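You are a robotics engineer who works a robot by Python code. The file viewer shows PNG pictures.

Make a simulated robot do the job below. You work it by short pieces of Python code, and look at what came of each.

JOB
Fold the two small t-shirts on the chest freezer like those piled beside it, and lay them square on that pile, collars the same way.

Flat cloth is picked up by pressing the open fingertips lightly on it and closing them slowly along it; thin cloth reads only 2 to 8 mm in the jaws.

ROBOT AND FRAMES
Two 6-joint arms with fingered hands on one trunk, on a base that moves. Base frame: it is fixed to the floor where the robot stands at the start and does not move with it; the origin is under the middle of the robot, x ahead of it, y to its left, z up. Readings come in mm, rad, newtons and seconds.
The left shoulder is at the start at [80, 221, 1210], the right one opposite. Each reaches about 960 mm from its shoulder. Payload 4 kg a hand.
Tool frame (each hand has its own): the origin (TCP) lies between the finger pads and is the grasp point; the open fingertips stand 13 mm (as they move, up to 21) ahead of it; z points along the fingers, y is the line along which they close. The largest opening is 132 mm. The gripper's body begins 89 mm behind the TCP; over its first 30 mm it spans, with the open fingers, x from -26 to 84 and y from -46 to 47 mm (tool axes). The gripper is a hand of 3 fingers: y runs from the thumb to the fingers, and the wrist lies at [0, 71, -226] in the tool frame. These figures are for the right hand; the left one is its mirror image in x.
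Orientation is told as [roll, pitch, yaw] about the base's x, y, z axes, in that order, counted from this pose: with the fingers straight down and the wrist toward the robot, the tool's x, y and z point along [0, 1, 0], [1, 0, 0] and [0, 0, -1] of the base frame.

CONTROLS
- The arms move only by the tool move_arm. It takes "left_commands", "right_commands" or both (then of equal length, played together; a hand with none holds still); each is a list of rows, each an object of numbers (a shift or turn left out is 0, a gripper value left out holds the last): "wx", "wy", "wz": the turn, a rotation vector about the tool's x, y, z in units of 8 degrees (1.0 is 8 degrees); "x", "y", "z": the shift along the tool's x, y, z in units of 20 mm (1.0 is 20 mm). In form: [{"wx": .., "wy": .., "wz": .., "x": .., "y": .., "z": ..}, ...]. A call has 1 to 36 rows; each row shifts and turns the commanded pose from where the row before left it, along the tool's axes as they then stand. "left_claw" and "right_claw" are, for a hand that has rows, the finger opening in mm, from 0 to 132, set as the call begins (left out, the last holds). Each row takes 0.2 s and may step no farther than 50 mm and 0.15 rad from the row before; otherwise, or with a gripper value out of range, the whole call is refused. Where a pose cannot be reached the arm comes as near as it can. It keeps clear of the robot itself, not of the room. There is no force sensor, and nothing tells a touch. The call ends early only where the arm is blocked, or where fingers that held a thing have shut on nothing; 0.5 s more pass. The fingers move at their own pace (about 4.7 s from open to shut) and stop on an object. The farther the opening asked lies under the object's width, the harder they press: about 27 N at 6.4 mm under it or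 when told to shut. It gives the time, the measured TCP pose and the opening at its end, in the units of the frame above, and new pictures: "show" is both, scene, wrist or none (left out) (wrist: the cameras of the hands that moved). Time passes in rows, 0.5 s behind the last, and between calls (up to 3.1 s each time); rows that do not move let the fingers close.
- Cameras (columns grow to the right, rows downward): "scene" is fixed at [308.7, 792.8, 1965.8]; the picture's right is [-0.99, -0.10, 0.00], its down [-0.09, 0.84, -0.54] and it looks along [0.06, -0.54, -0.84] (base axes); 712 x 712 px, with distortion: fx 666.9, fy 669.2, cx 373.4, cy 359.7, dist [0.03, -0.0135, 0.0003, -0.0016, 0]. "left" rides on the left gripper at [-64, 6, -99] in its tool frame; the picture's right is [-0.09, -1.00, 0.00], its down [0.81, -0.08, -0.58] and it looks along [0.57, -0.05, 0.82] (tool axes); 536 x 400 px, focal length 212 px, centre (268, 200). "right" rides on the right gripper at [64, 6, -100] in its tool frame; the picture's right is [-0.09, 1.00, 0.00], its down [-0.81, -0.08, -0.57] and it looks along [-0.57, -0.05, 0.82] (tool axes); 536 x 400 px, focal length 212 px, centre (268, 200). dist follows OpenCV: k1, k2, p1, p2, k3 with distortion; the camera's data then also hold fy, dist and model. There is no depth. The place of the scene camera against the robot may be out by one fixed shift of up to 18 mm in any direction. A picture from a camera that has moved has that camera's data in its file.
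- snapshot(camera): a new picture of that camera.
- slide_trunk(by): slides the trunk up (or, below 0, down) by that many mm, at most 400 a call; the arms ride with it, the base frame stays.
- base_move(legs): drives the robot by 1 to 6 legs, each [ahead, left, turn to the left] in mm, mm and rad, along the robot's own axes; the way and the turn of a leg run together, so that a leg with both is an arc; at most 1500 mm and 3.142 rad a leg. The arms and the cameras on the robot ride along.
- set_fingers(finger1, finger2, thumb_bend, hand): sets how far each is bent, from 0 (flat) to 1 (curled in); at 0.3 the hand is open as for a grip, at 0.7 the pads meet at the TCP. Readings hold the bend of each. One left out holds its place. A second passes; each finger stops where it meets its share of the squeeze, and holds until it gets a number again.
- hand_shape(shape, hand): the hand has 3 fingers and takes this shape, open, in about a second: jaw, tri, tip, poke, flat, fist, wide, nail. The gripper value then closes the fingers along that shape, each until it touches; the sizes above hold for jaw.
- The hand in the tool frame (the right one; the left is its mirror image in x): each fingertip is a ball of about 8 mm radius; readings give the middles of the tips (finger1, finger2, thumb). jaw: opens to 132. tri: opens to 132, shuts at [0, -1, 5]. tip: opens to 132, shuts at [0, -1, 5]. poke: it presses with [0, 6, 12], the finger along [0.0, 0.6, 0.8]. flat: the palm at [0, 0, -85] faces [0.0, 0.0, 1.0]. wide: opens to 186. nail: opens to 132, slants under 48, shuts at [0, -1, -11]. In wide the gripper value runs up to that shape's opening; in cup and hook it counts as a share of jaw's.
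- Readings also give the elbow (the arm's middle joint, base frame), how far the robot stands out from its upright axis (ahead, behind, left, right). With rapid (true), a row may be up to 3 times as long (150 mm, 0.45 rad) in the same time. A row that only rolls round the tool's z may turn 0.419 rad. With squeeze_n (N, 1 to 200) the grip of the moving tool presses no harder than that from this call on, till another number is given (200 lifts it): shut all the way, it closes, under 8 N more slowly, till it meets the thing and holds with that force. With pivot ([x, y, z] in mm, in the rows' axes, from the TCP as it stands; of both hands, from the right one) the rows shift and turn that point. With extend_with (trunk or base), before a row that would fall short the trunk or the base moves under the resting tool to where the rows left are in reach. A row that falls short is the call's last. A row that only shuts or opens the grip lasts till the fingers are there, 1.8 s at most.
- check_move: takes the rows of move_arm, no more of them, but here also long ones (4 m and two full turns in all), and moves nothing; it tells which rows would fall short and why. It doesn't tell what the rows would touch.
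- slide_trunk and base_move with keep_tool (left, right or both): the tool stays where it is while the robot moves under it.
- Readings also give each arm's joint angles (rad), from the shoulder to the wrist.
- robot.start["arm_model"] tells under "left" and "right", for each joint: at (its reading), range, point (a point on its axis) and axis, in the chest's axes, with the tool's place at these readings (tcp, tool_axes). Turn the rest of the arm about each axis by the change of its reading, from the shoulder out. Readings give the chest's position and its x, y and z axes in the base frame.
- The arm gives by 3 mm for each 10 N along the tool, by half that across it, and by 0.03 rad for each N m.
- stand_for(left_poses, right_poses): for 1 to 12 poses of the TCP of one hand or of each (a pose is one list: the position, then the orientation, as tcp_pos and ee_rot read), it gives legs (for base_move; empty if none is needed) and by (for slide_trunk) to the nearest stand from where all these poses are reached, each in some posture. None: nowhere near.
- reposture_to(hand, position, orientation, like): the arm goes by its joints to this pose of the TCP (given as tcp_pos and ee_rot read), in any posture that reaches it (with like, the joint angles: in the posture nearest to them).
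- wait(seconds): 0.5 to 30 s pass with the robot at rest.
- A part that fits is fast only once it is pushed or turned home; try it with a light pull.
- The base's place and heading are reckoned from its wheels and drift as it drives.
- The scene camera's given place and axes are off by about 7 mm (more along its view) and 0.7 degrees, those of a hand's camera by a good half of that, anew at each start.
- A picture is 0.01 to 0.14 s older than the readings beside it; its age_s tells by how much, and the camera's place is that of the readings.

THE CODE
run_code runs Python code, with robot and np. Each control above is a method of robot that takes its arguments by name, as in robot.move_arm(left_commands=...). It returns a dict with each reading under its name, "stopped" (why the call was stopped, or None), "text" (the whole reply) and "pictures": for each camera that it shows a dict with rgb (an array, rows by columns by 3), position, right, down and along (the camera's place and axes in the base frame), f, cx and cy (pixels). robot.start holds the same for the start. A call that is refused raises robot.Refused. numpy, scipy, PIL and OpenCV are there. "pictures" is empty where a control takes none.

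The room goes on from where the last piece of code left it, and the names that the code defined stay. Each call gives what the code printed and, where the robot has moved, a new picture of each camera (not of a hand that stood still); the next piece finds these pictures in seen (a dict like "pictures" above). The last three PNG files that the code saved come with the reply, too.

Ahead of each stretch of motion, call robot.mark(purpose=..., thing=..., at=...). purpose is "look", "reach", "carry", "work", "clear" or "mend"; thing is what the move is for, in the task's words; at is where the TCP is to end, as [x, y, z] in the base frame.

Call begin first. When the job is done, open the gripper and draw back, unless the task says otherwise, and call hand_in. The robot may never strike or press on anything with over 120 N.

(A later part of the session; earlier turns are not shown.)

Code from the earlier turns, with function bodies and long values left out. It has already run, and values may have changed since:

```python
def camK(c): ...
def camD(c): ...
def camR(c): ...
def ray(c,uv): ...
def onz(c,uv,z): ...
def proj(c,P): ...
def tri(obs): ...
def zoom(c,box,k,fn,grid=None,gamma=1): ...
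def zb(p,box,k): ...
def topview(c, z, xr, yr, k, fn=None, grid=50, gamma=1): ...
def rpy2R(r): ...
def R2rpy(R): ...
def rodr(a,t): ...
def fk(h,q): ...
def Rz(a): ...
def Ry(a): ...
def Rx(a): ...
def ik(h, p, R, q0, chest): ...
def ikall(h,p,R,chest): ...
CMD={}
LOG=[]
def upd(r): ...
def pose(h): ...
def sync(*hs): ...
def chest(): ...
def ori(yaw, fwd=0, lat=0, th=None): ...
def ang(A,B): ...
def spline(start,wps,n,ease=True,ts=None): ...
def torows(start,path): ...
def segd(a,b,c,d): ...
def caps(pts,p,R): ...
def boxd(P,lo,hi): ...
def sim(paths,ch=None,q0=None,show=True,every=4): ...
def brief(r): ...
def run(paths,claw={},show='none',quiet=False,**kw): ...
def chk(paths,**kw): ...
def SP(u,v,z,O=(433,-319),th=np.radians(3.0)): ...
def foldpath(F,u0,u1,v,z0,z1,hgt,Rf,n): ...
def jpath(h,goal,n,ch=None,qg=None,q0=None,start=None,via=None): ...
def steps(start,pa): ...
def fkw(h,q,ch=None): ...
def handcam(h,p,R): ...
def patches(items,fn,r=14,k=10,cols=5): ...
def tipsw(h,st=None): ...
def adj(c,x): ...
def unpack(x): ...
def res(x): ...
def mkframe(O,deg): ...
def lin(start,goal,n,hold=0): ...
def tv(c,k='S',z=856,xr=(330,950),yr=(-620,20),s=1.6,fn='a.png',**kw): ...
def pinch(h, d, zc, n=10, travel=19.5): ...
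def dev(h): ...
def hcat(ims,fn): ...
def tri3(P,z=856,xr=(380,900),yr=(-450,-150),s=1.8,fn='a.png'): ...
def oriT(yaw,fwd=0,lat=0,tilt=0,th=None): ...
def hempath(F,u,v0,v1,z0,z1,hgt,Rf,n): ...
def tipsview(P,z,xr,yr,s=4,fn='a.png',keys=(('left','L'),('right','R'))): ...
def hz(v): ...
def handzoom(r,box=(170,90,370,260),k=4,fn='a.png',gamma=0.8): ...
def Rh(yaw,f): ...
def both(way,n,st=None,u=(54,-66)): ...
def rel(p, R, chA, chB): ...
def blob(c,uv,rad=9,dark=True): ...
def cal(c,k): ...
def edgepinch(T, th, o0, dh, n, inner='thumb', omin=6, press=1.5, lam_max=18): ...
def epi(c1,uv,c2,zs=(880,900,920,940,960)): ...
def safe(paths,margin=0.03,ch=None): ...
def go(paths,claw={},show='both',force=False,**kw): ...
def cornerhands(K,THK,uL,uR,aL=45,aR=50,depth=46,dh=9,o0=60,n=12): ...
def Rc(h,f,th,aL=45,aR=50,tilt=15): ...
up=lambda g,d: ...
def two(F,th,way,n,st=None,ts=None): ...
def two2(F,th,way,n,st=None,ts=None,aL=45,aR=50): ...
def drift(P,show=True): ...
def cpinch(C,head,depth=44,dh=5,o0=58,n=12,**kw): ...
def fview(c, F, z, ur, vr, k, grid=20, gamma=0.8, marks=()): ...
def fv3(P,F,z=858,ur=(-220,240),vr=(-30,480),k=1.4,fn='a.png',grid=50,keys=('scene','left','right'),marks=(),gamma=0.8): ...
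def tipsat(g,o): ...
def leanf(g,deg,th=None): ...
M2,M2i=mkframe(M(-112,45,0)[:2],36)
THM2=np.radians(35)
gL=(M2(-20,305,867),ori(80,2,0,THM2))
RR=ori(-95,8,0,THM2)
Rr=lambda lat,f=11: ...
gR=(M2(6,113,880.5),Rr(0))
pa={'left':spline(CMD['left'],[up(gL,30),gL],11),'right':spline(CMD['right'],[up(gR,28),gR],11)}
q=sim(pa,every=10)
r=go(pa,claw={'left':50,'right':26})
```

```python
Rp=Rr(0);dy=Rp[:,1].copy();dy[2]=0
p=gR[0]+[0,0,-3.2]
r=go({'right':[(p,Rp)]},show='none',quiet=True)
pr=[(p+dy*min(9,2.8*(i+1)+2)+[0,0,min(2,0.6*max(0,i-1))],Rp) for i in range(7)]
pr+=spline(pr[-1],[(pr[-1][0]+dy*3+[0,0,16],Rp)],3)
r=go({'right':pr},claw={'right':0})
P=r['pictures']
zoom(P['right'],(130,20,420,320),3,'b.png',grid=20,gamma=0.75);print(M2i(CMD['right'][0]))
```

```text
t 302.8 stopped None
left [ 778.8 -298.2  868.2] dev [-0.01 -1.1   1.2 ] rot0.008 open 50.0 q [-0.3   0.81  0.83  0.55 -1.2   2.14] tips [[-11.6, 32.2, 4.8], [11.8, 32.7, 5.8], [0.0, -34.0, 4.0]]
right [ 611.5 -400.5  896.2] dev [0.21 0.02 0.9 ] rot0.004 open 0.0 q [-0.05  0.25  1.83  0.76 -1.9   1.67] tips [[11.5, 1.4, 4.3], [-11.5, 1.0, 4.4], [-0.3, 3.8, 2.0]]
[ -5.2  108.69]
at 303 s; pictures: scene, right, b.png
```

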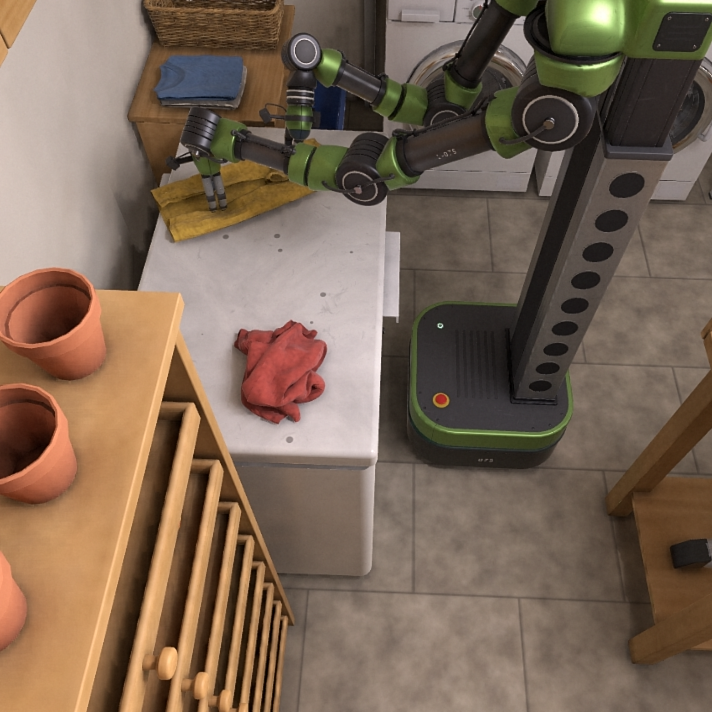

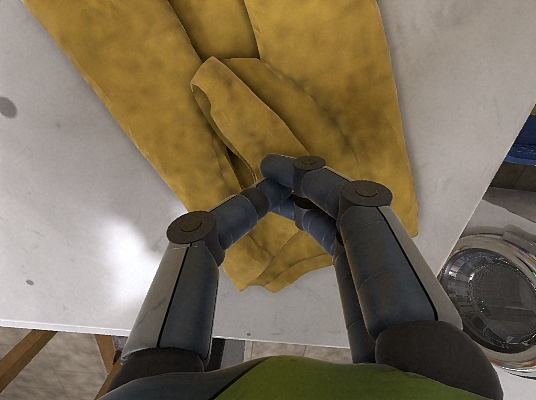

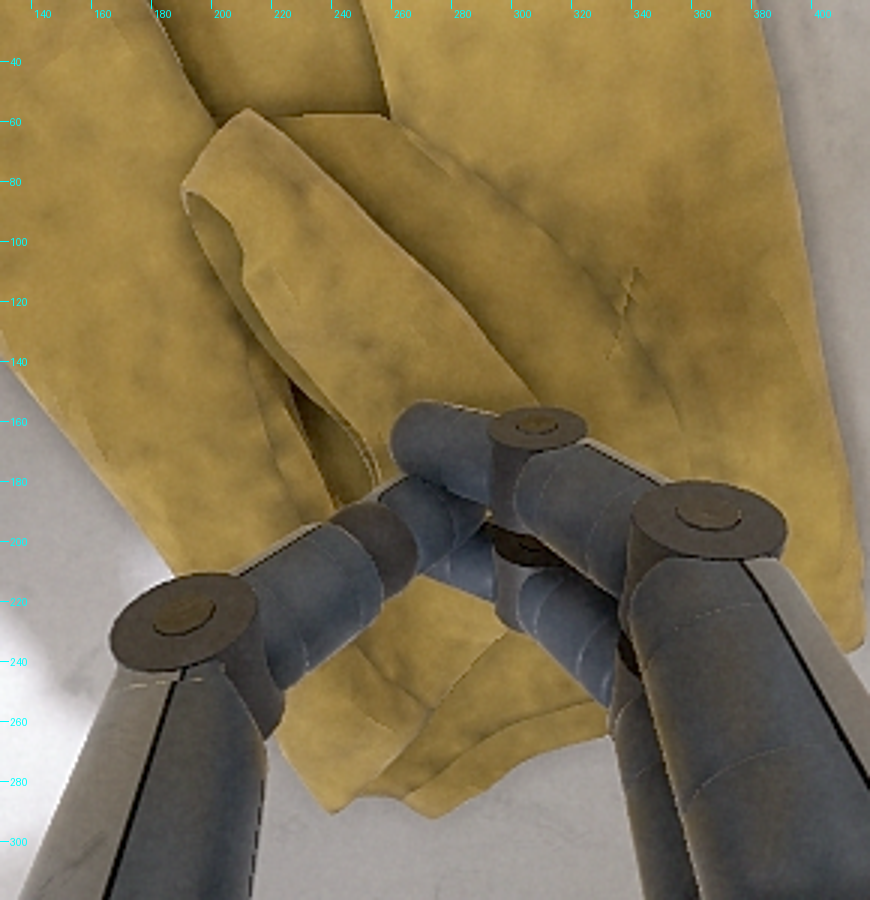

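```python
pics=[l['pictures']['right'] for l in LOG if 'pictures' in l and 'right' in l['pictures']][-3:]
cA,cB,cC=[cal(p,'R') for p in pics]
for c in(cA,cB,cC): print(M2i(c['position']),c['position'][2])
p,e=tri([(cA,(251,194)),(cB,(286,217.5))]);print(M2i(p),p[2],e)
p,e=tri([(cA,(177,83)),(cB,(205.5,73))]);print(M2i(p),p[2],e)
ims=[]
for z in(866,874):
    ims+= [fview(c,M2,z,(-50,70),(60,200),4.6,20,0.7) for c in(cA,cB,cC)]
hcat(ims[:3],'a.png');hcat(ims[3:],'b.png')
```

```text
[-13.57 105.15] 1040.4698483734498
[-10.99 152.09] 995.3293986607217
[-22.67 147.93] 1010.0288019585239
[ 8.53 86.24] 871.9370556941637 [0.11751914129715561, 0.11751914129727288]
[  9.23 176.39] 886.5711028884699 [0.3508373187473653, 0.35083731874728913]
at 303 s; pictures: a.png, b.png
```

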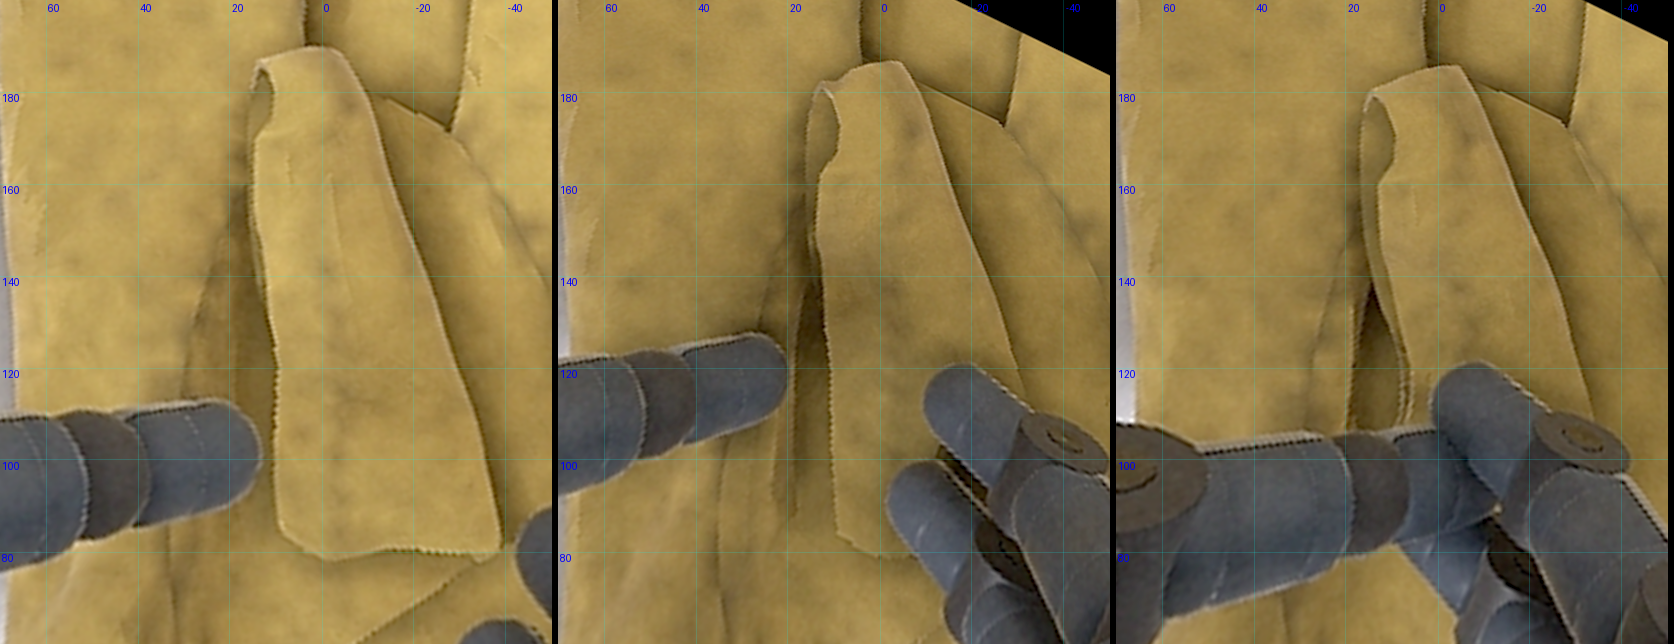

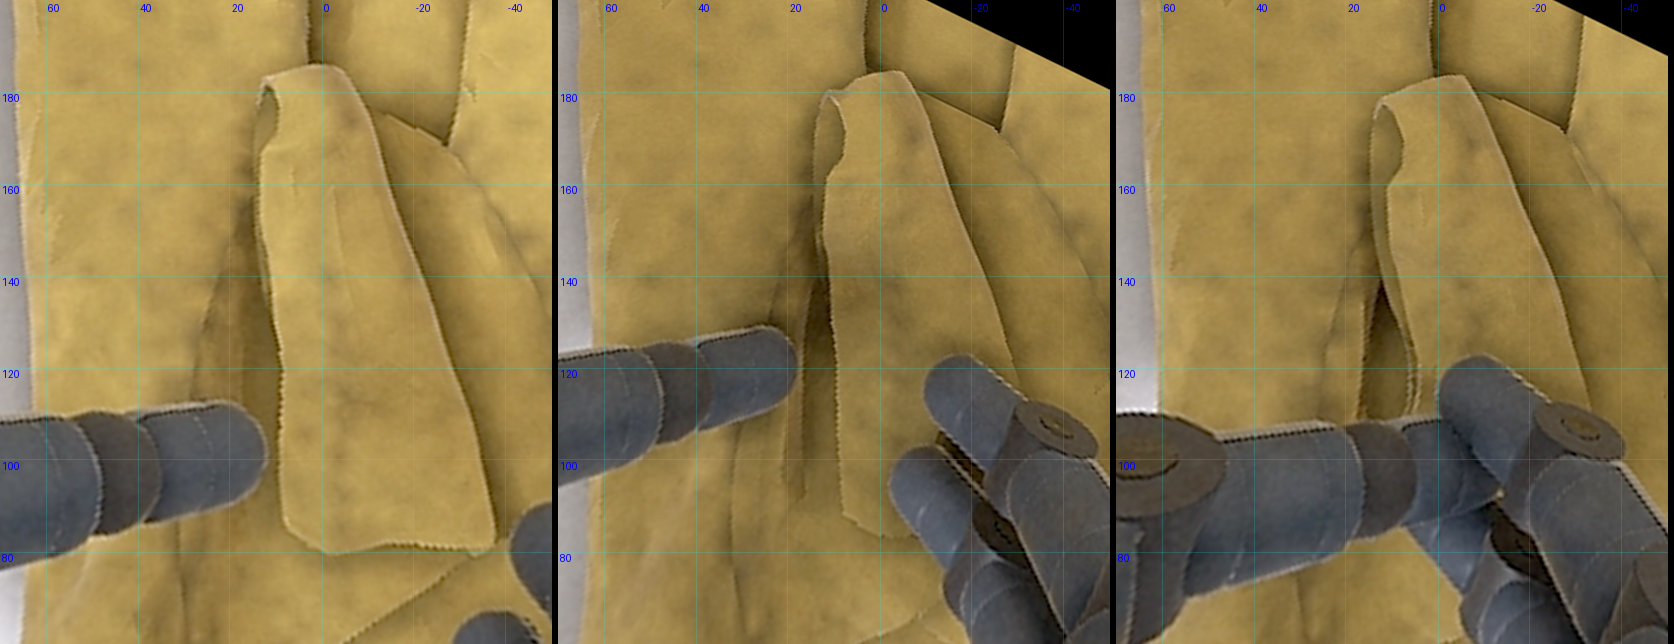

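```python
Rp=ori(-100+35-22,14,0,np.radians(22));dy=Rp[:,1].copy();dy[2]=0
g=(M2(-2,147,878.3),Rp)
print([np.r_[M2i(t),t[2]].round() for t in tipsat(g,38)])
pa={'right':spline(CMD['right'],[(M2(-3,125,902),Rp),up(g,20),g],10,ts=[0.35,0.7,1])}
sim(pa,every=9)
robot.mark(purpose='mend',thing='left cuff of the yellow t-shirt',at=[float(x) for x in g[0]])
r=go(pa,claw={'right':38})
P=r['pictures']
zoom(P['right'],(130,20,420,320),3,'b.png',grid=20,gamma=0.75)
```

```text
[array([-31., 154., 877.]), array([-27., 132., 871.]), array([ 25., 153., 874.])]
 0 | r [ 613 -399  897] q[-0.05  0.26  1.82  0.77 -1.91  1.64] e0 dq0.03 freezer107  self115 
 9 | r [ 640 -375  878] q[-0.08  0.32  1.67  0.77 -1.88  1.47] e0 dq0.01 freezer87  self85 
t 305.5 stopped None
left [ 778.2 -297.8  868.5] dev [-0.61 -0.7   1.5 ] rot0.008 open 49.2 q [-0.29  0.81  0.84  0.55 -1.2   2.15] tips [[-11.6, 32.2, 4.8], [12.3, 32.6, 5.5], [0.3, -34.3, 5.2]]
right [ 640.2 -375.4  878.9] dev [-0.2   0.01  0.6 ] rot0.002 open 37.7 q [-0.08  0.32  1.68  0.77 -1.89  1.47] tips [[11.2, 27.2, 5.0], [-12.2, 26.8, 6.0], [-0.5, -28.4, 3.5]]
at 306 s; pictures: scene, right, b.png
```

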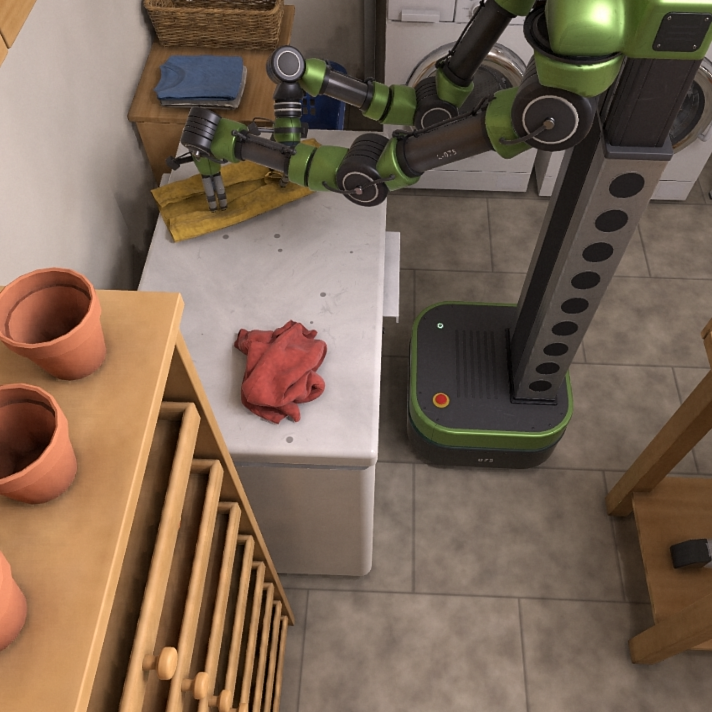

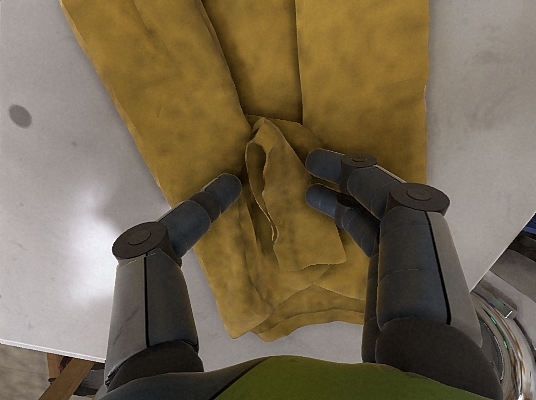

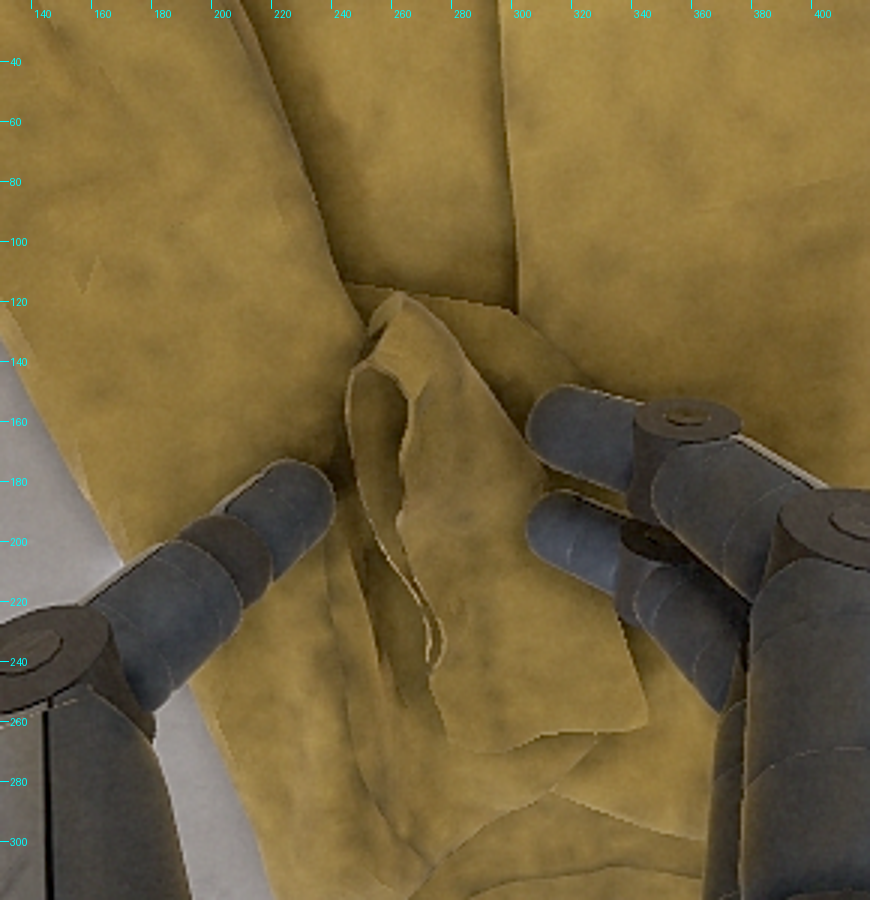

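```python
p=g[0]
pr=[(p+dy*min(13,2.8*(i+1)+1)+[0,0,min(2,0.7*max(0,i-3))],Rp) for i in range(9)]
pr+=spline(pr[-1],[(pr[-1][0]+dy*4+[0,0,12],Rp)],3)
r=go({'right':pr},claw={'right':0})
P=r['pictures']
zoom(P['right'],(130,20,420,320),3,'b.png',grid=20,gamma=0.75);print(M2i(CMD['right'][0]))
```

```text
t 308.4 stopped None
left [ 778.1 -297.9  868.4] dev [-0.71 -0.8   1.4 ] rot0.008 open 49.6 q [-0.3   0.81  0.84  0.55 -1.2   2.15] tips [[-11.6, 32.2, 4.8], [12.3, 32.6, 5.5], [0.3, -34.3, 3.8]]
right [ 647.3 -391.2  892.9] dev [-0.26 -0.37  0.6 ] rot0.003 open 0.0 q [-0.05  0.34  1.68  0.78 -1.93  1.47] tips [[12.4, 4.1, 4.7], [-12.1, 3.7, 7.7], [-0.2, -5.9, 5.4]]
[-18.68 143.73]
at 308 s; pictures: scene, right, b.png
```

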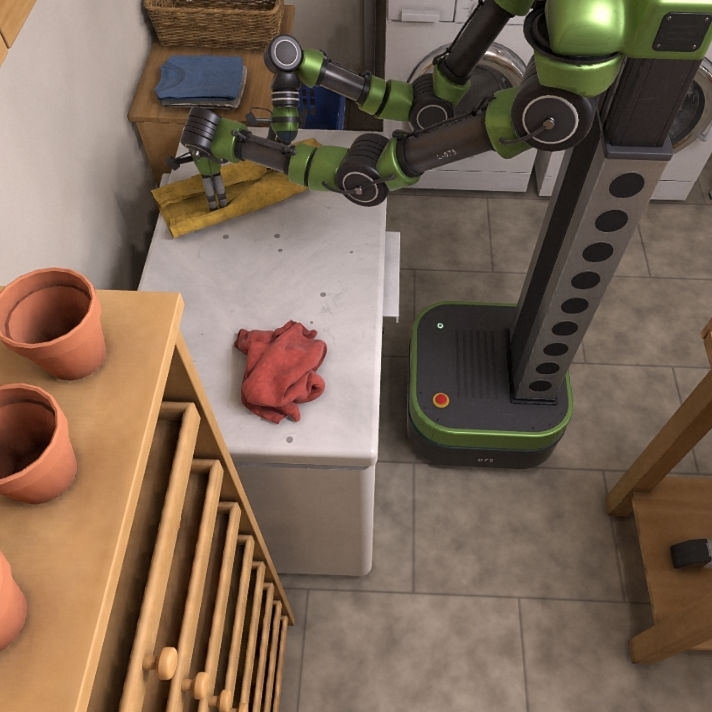

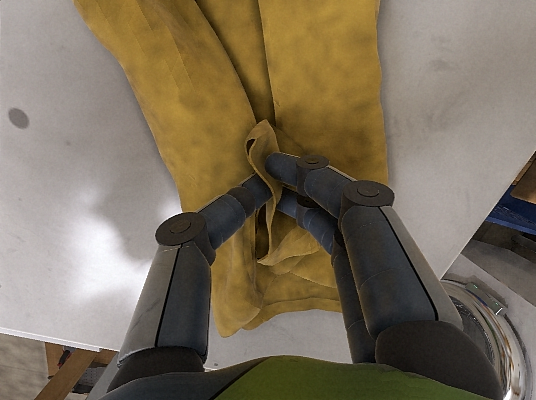

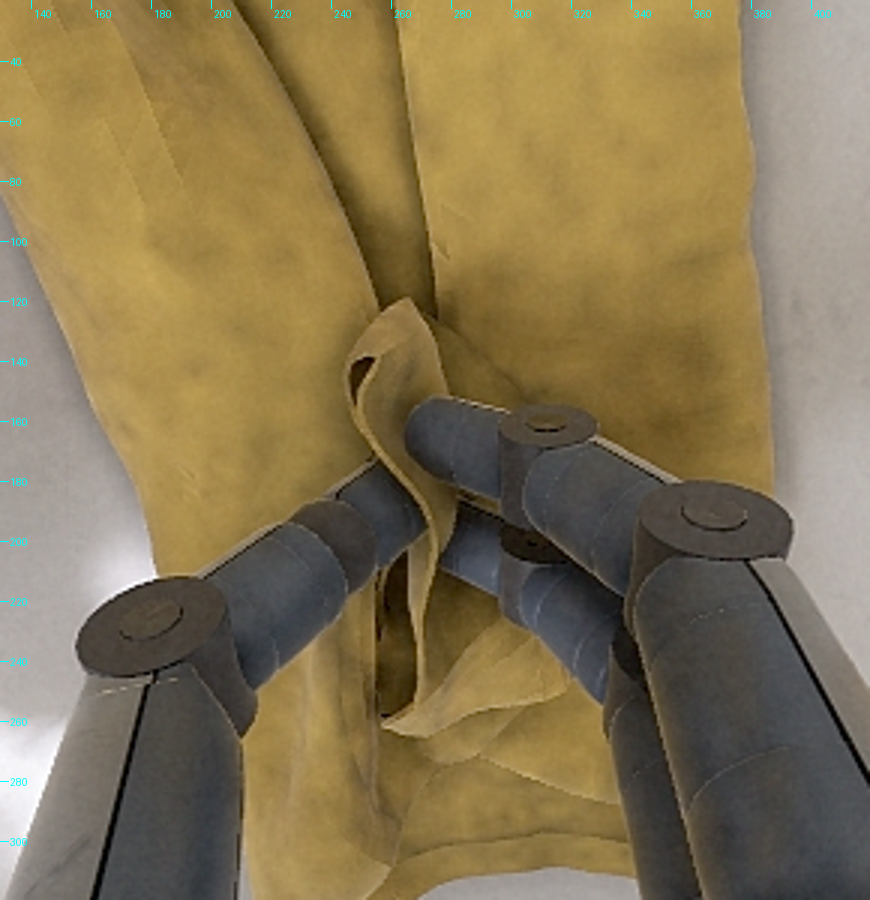

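```python
P={k:robot.snapshot(camera=k)['pictures'][k] for k in('scene','left','right')}
fv3(P,M2,z=860,ur=(-150,130),vr=(-20,460),k=2,grid=20)
zoom(P['left'],(170,230,380,380),5,'b.png',grid=20,gamma=0.75)
```

```text
at 308 s; pictures: a.png, b.png
```

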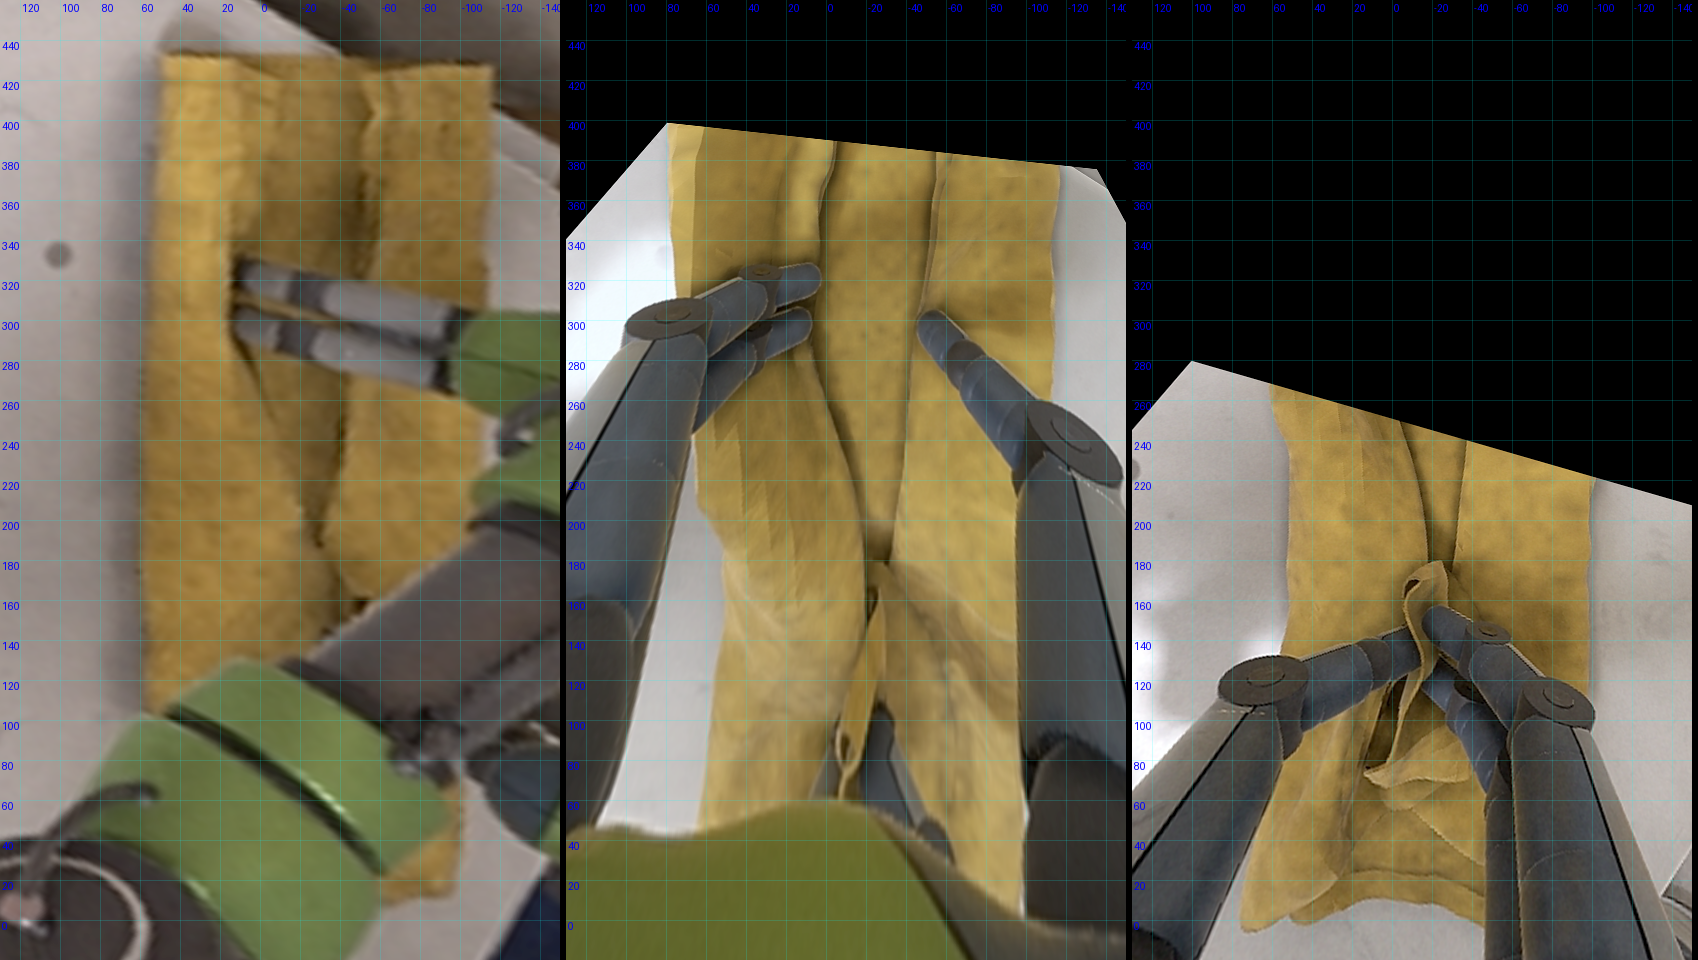

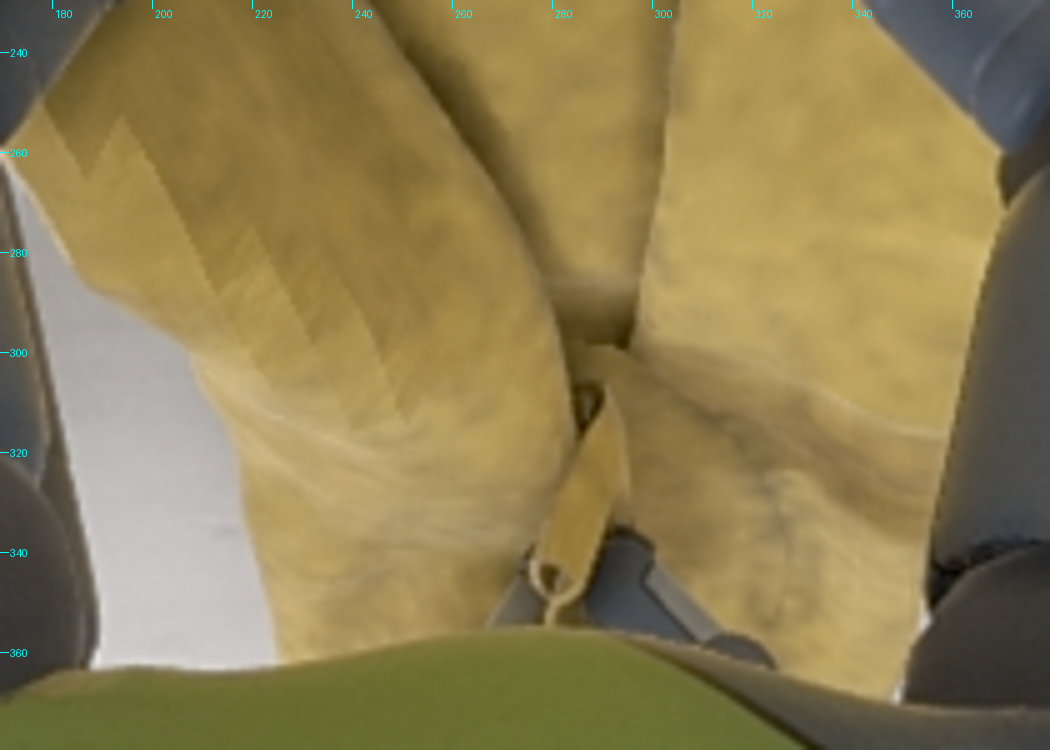

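```python
pa={'right':spline(CMD['right'],[(M2(18,143,897),ori(-100+35-22,14,8,np.radians(22)))],6)}
sim(pa,every=5)
r=go(pa)
P={k:robot.snapshot(camera=k)['pictures'][k] for k in('scene','left','right')}
fv3(P,M2,z=860,ur=(-150,130),vr=(-20,460),k=2,grid=20)
zoom(P['right'],(130,20,420,350),3,'b.png',grid=20,gamma=0.75)
```

```text
0 | r [ 645 -387  893] q[-0.05  0.34  1.68  0.8  -1.93  1.48] e0 dq0.01 freezer102  self86 
 5 | r [ 625 -362  897] q[-0.05  0.31  1.7   0.92 -1.9   1.54] e0 dq0.02 freezer105  self90 
t 310.1 stopped None
left [ 778.  -297.8  868.4] dev [-0.81 -0.7   1.4 ] rot0.008 open 50.3 q [-0.3   0.81  0.84  0.55 -1.2   2.15] tips [[-11.6, 32.2, 4.8], [12.3, 32.6, 5.5], [0.3, -34.3, 3.8]]
right [ 625.1 -361.8  898.3] dev [-0.31 -0.22  1.3 ] rot0.004 open 0.0 q [-0.05  0.31  1.71  0.92 -1.91  1.54] tips [[12.4, 4.1, 4.7], [-12.1, 3.7, 7.7], [-0.2, -5.9, 5.4]]
at 310 s; pictures: scene, right, a.png, b.png
```

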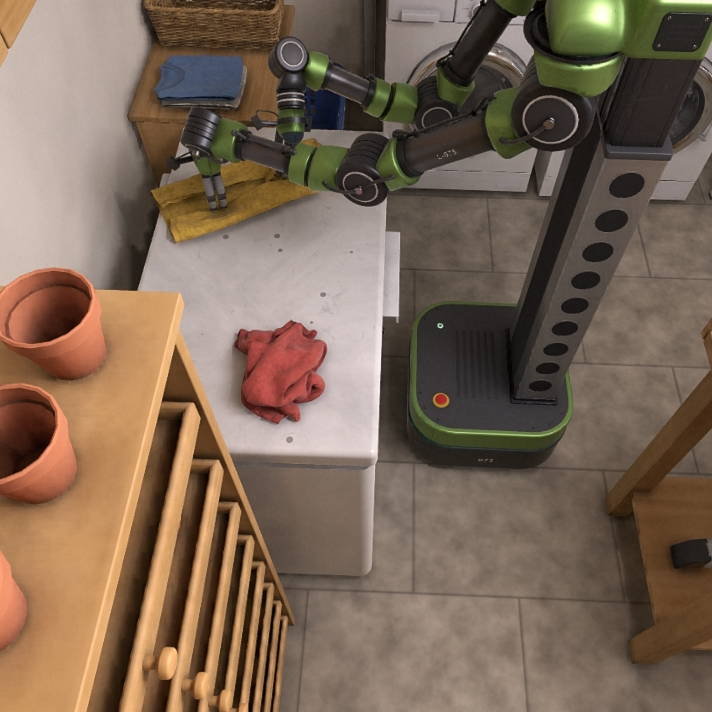

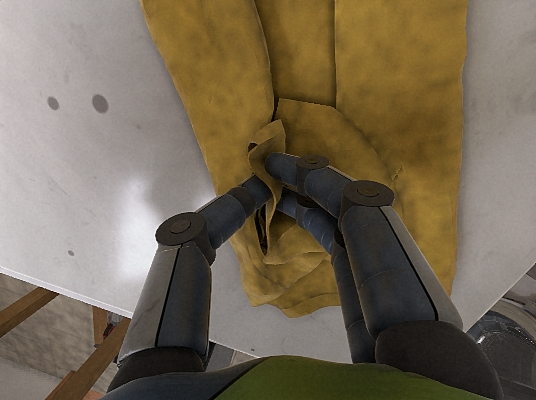

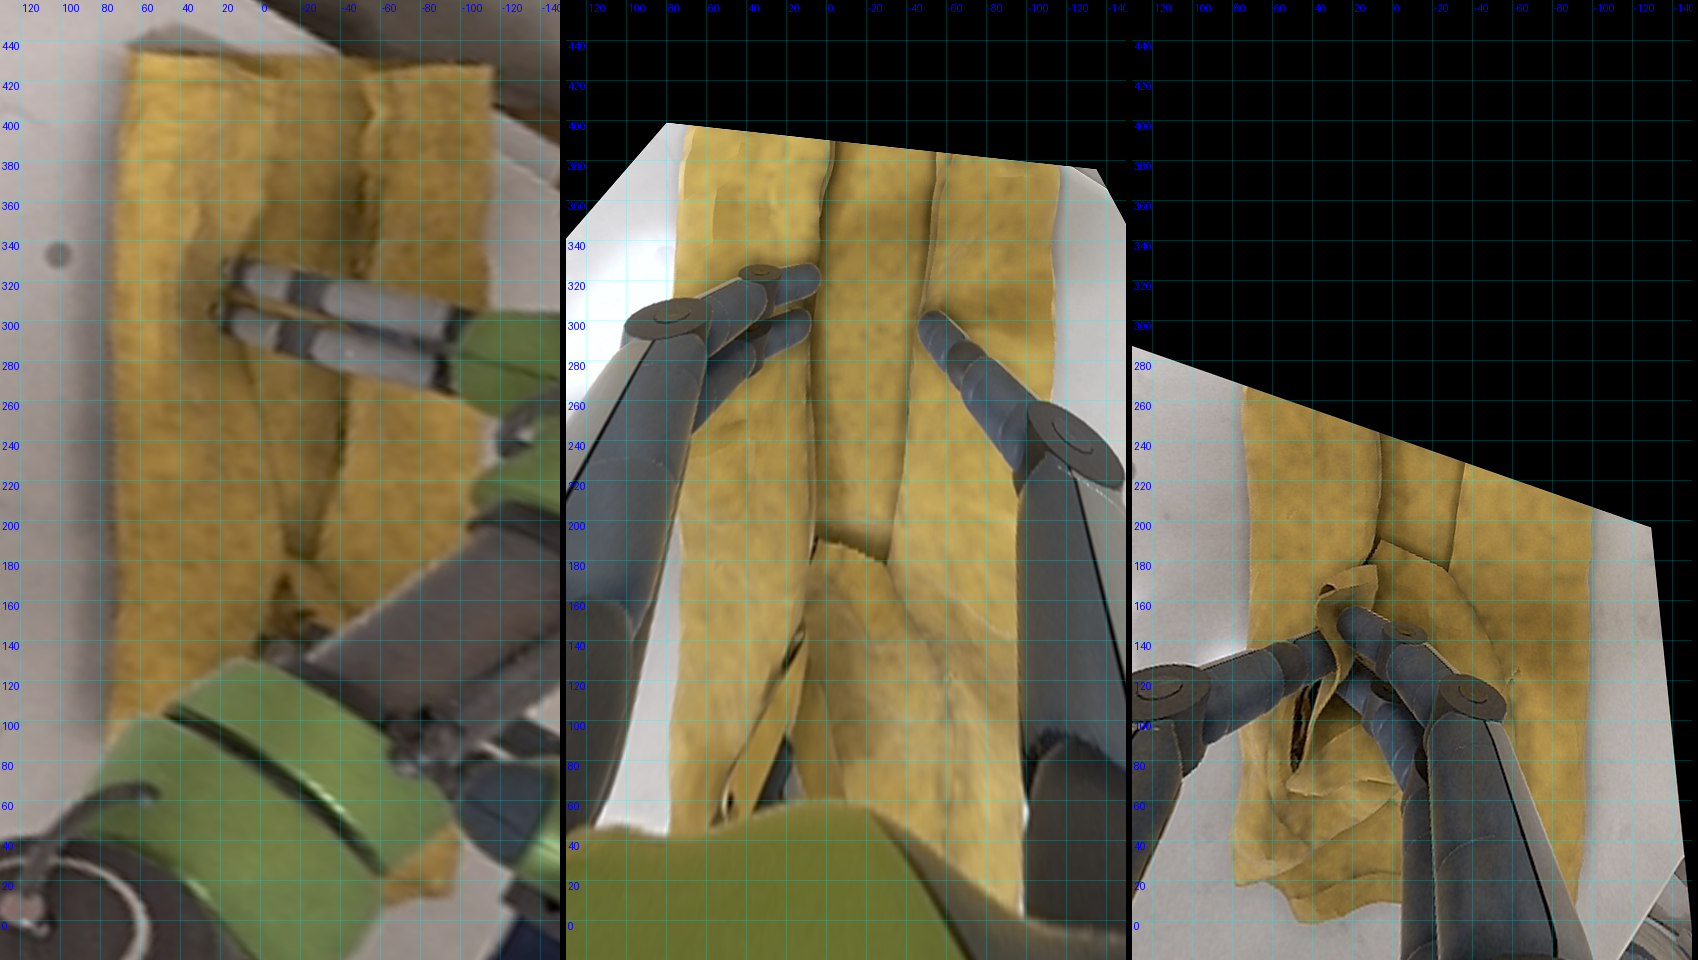

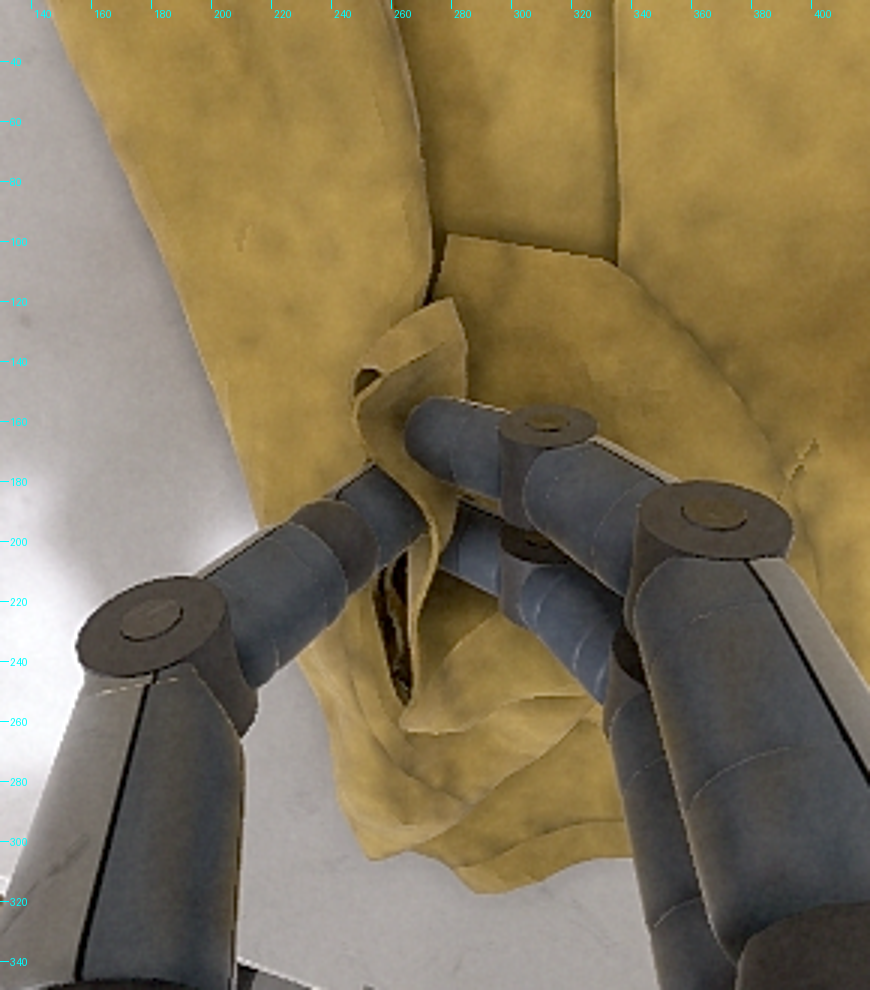

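```python
R1=ori(-100+35-22,14,28,np.radians(22))
pa={'right':spline(CMD['right'],[(M2(20,143,892),R1)],4)}
sim(pa,every=3)
r=go(pa,show='none',quiet=True)
pa={'right':[(M2(20,143,892),R1)]*5+spline((M2(20,143,892),R1),[(M2(18,143,896),R1)],2)}
r=go(pa,claw={'right':36})
P={k:robot.snapshot(camera=k)['pictures'][k] for k in('scene','left','right')}
zoom(P['right'],(130,20,420,350),3,'b.png',grid=20,gamma=0.75)
zoom(P['left'],(170,230,380,380),5,'c.png',grid=20,gamma=0.75)
```

```text
0 | r [ 625 -361  896] q[-0.02  0.31  1.67  0.99 -1.9   1.53] e0 dq0.07 freezer102  self91 
 3 | r [ 624 -360  892] q[ 0.07  0.33  1.52  1.26 -1.88  1.49] e0 dq0.06 freezer88  self94 
t 313.9 stopped None
left [ 778.1 -298.   868.3] dev [-0.71 -0.9   1.3 ] rot0.008 open 50.0 q [-0.29  0.81  0.84  0.55 -1.2   2.15] tips [[-11.6, 32.2, 4.8], [12.3, 32.6, 5.5], [0.3, -34.3, 3.8]]
right [ 625.3 -361.9  896.3] dev [-0.11 -0.32  0.3 ] rot0.007 open 37.4 q [ 0.07  0.33  1.53  1.27 -1.89  1.5 ] tips [[12.2, 26.5, 5.2], [-12.0, 25.4, 4.1], [0.3, -26.9, 3.3]]
at 314 s; pictures: scene, right, b.png, c.png
```

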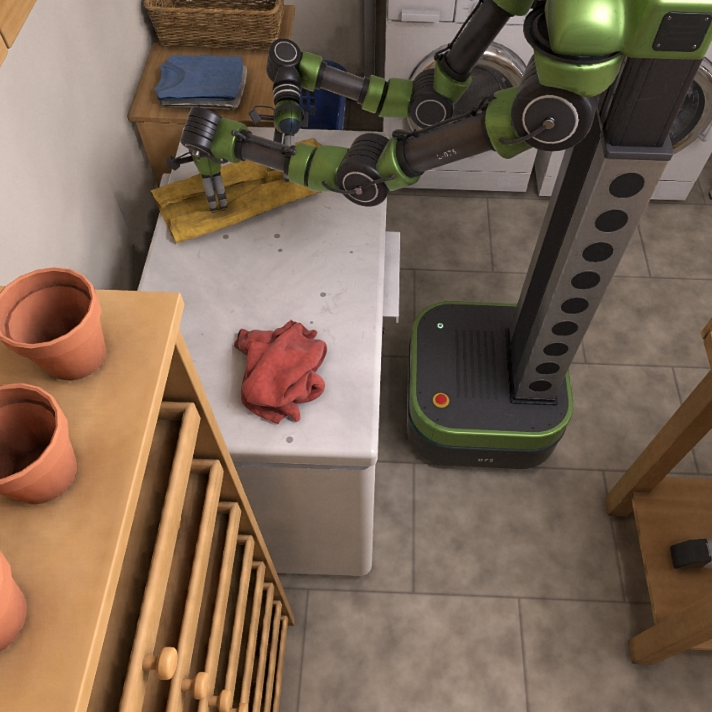

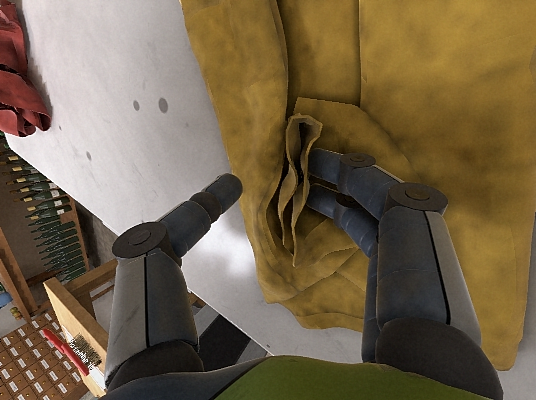

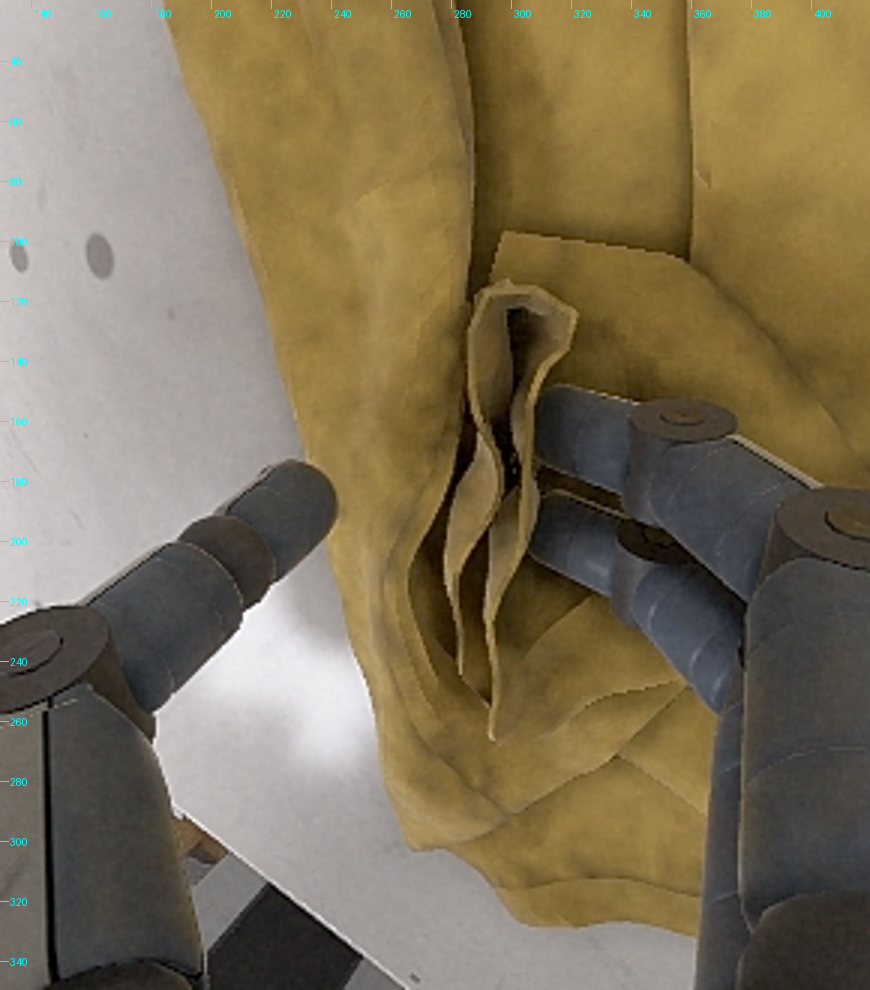

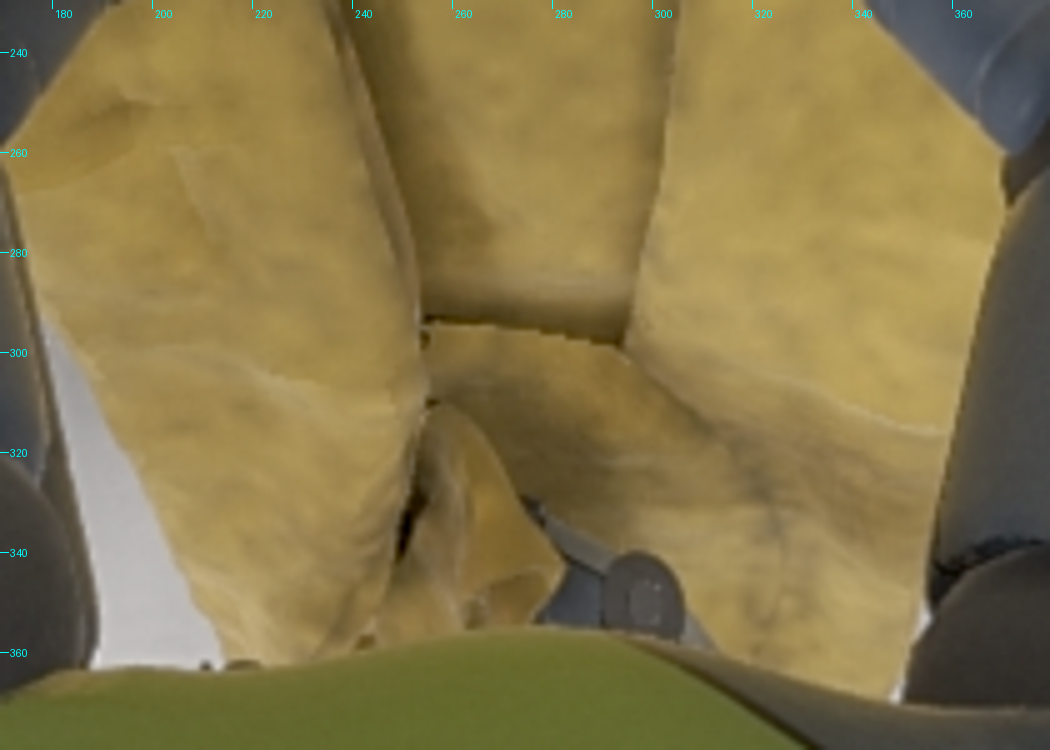

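```python
p=CMD['right'][0].copy();dy=R1[:,1].copy()
pr=[(p+dy*min(13,2.8*(i+1)+1)+[0,0,min(4,1.0*i)],R1) for i in range(9)]
r=go({'right':pr},claw={'right':0},show='none')
print(M2i(CMD['right'][0]),CMD['right'][0][2])
R2=ori(-100+35-22,14,30,np.radians(22))
pa={'right':spline(CMD['right'],[(M2(-14,142,896),R2)],4)}
r=go(pa)
P={k:robot.snapshot(camera=k)['pictures'][k] for k in('scene','left','right')}
zoom(P['right'],(130,20,420,350),3,'b.png',grid=20,gamma=0.75)
fv3(P,M2,z=860,ur=(-150,130),vr=(-20,460),k=2,grid=20)
```

```text
t 316.2 stopped None
left [ 778.1 -298.   868.3] dev [-0.71 -0.9   1.3 ] rot0.008 open 50.3 q [-0.3   0.81  0.84  0.55 -1.2   2.15] tips [[-11.6, 32.2, 4.8], [12.3, 32.6, 5.5], [0.3, -34.3, 3.8]]
right [ 630.2 -372.1  895.2] dev [-0.15 -0.07  1.15] rot0.007 open 0.0 q [ 0.09  0.34  1.51  1.27 -1.91  1.49] tips [[12.2, 1.5, 5.9], [-11.8, 4.0, 6.2], [-0.1, -7.4, 4.2]]
[  6.64 140.85] 894.0505632583239
t 317.4 stopped None
left [ 778.1 -298.   868.2] dev [-0.71 -0.9   1.2 ] rot0.008 open 50.3 q [-0.3   0.81  0.84  0.55 -1.21  2.15] tips [[-11.6, 32.2, 4.8], [12.3, 32.6, 5.5], [0.3, -34.3, 3.8]]
right [ 642.7 -388.6  896.5] dev [-0.71 -0.54  0.5 ] rot0.004 open 0.0 q [ 0.13  0.39  1.43  1.3  -1.93  1.46] tips [[12.2, 1.5, 5.9], [-11.8, 4.0, 6.2], [-0.1, -7.4, 4.2]]
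at 317 s; pictures: scene, right, b.png, a.png
```

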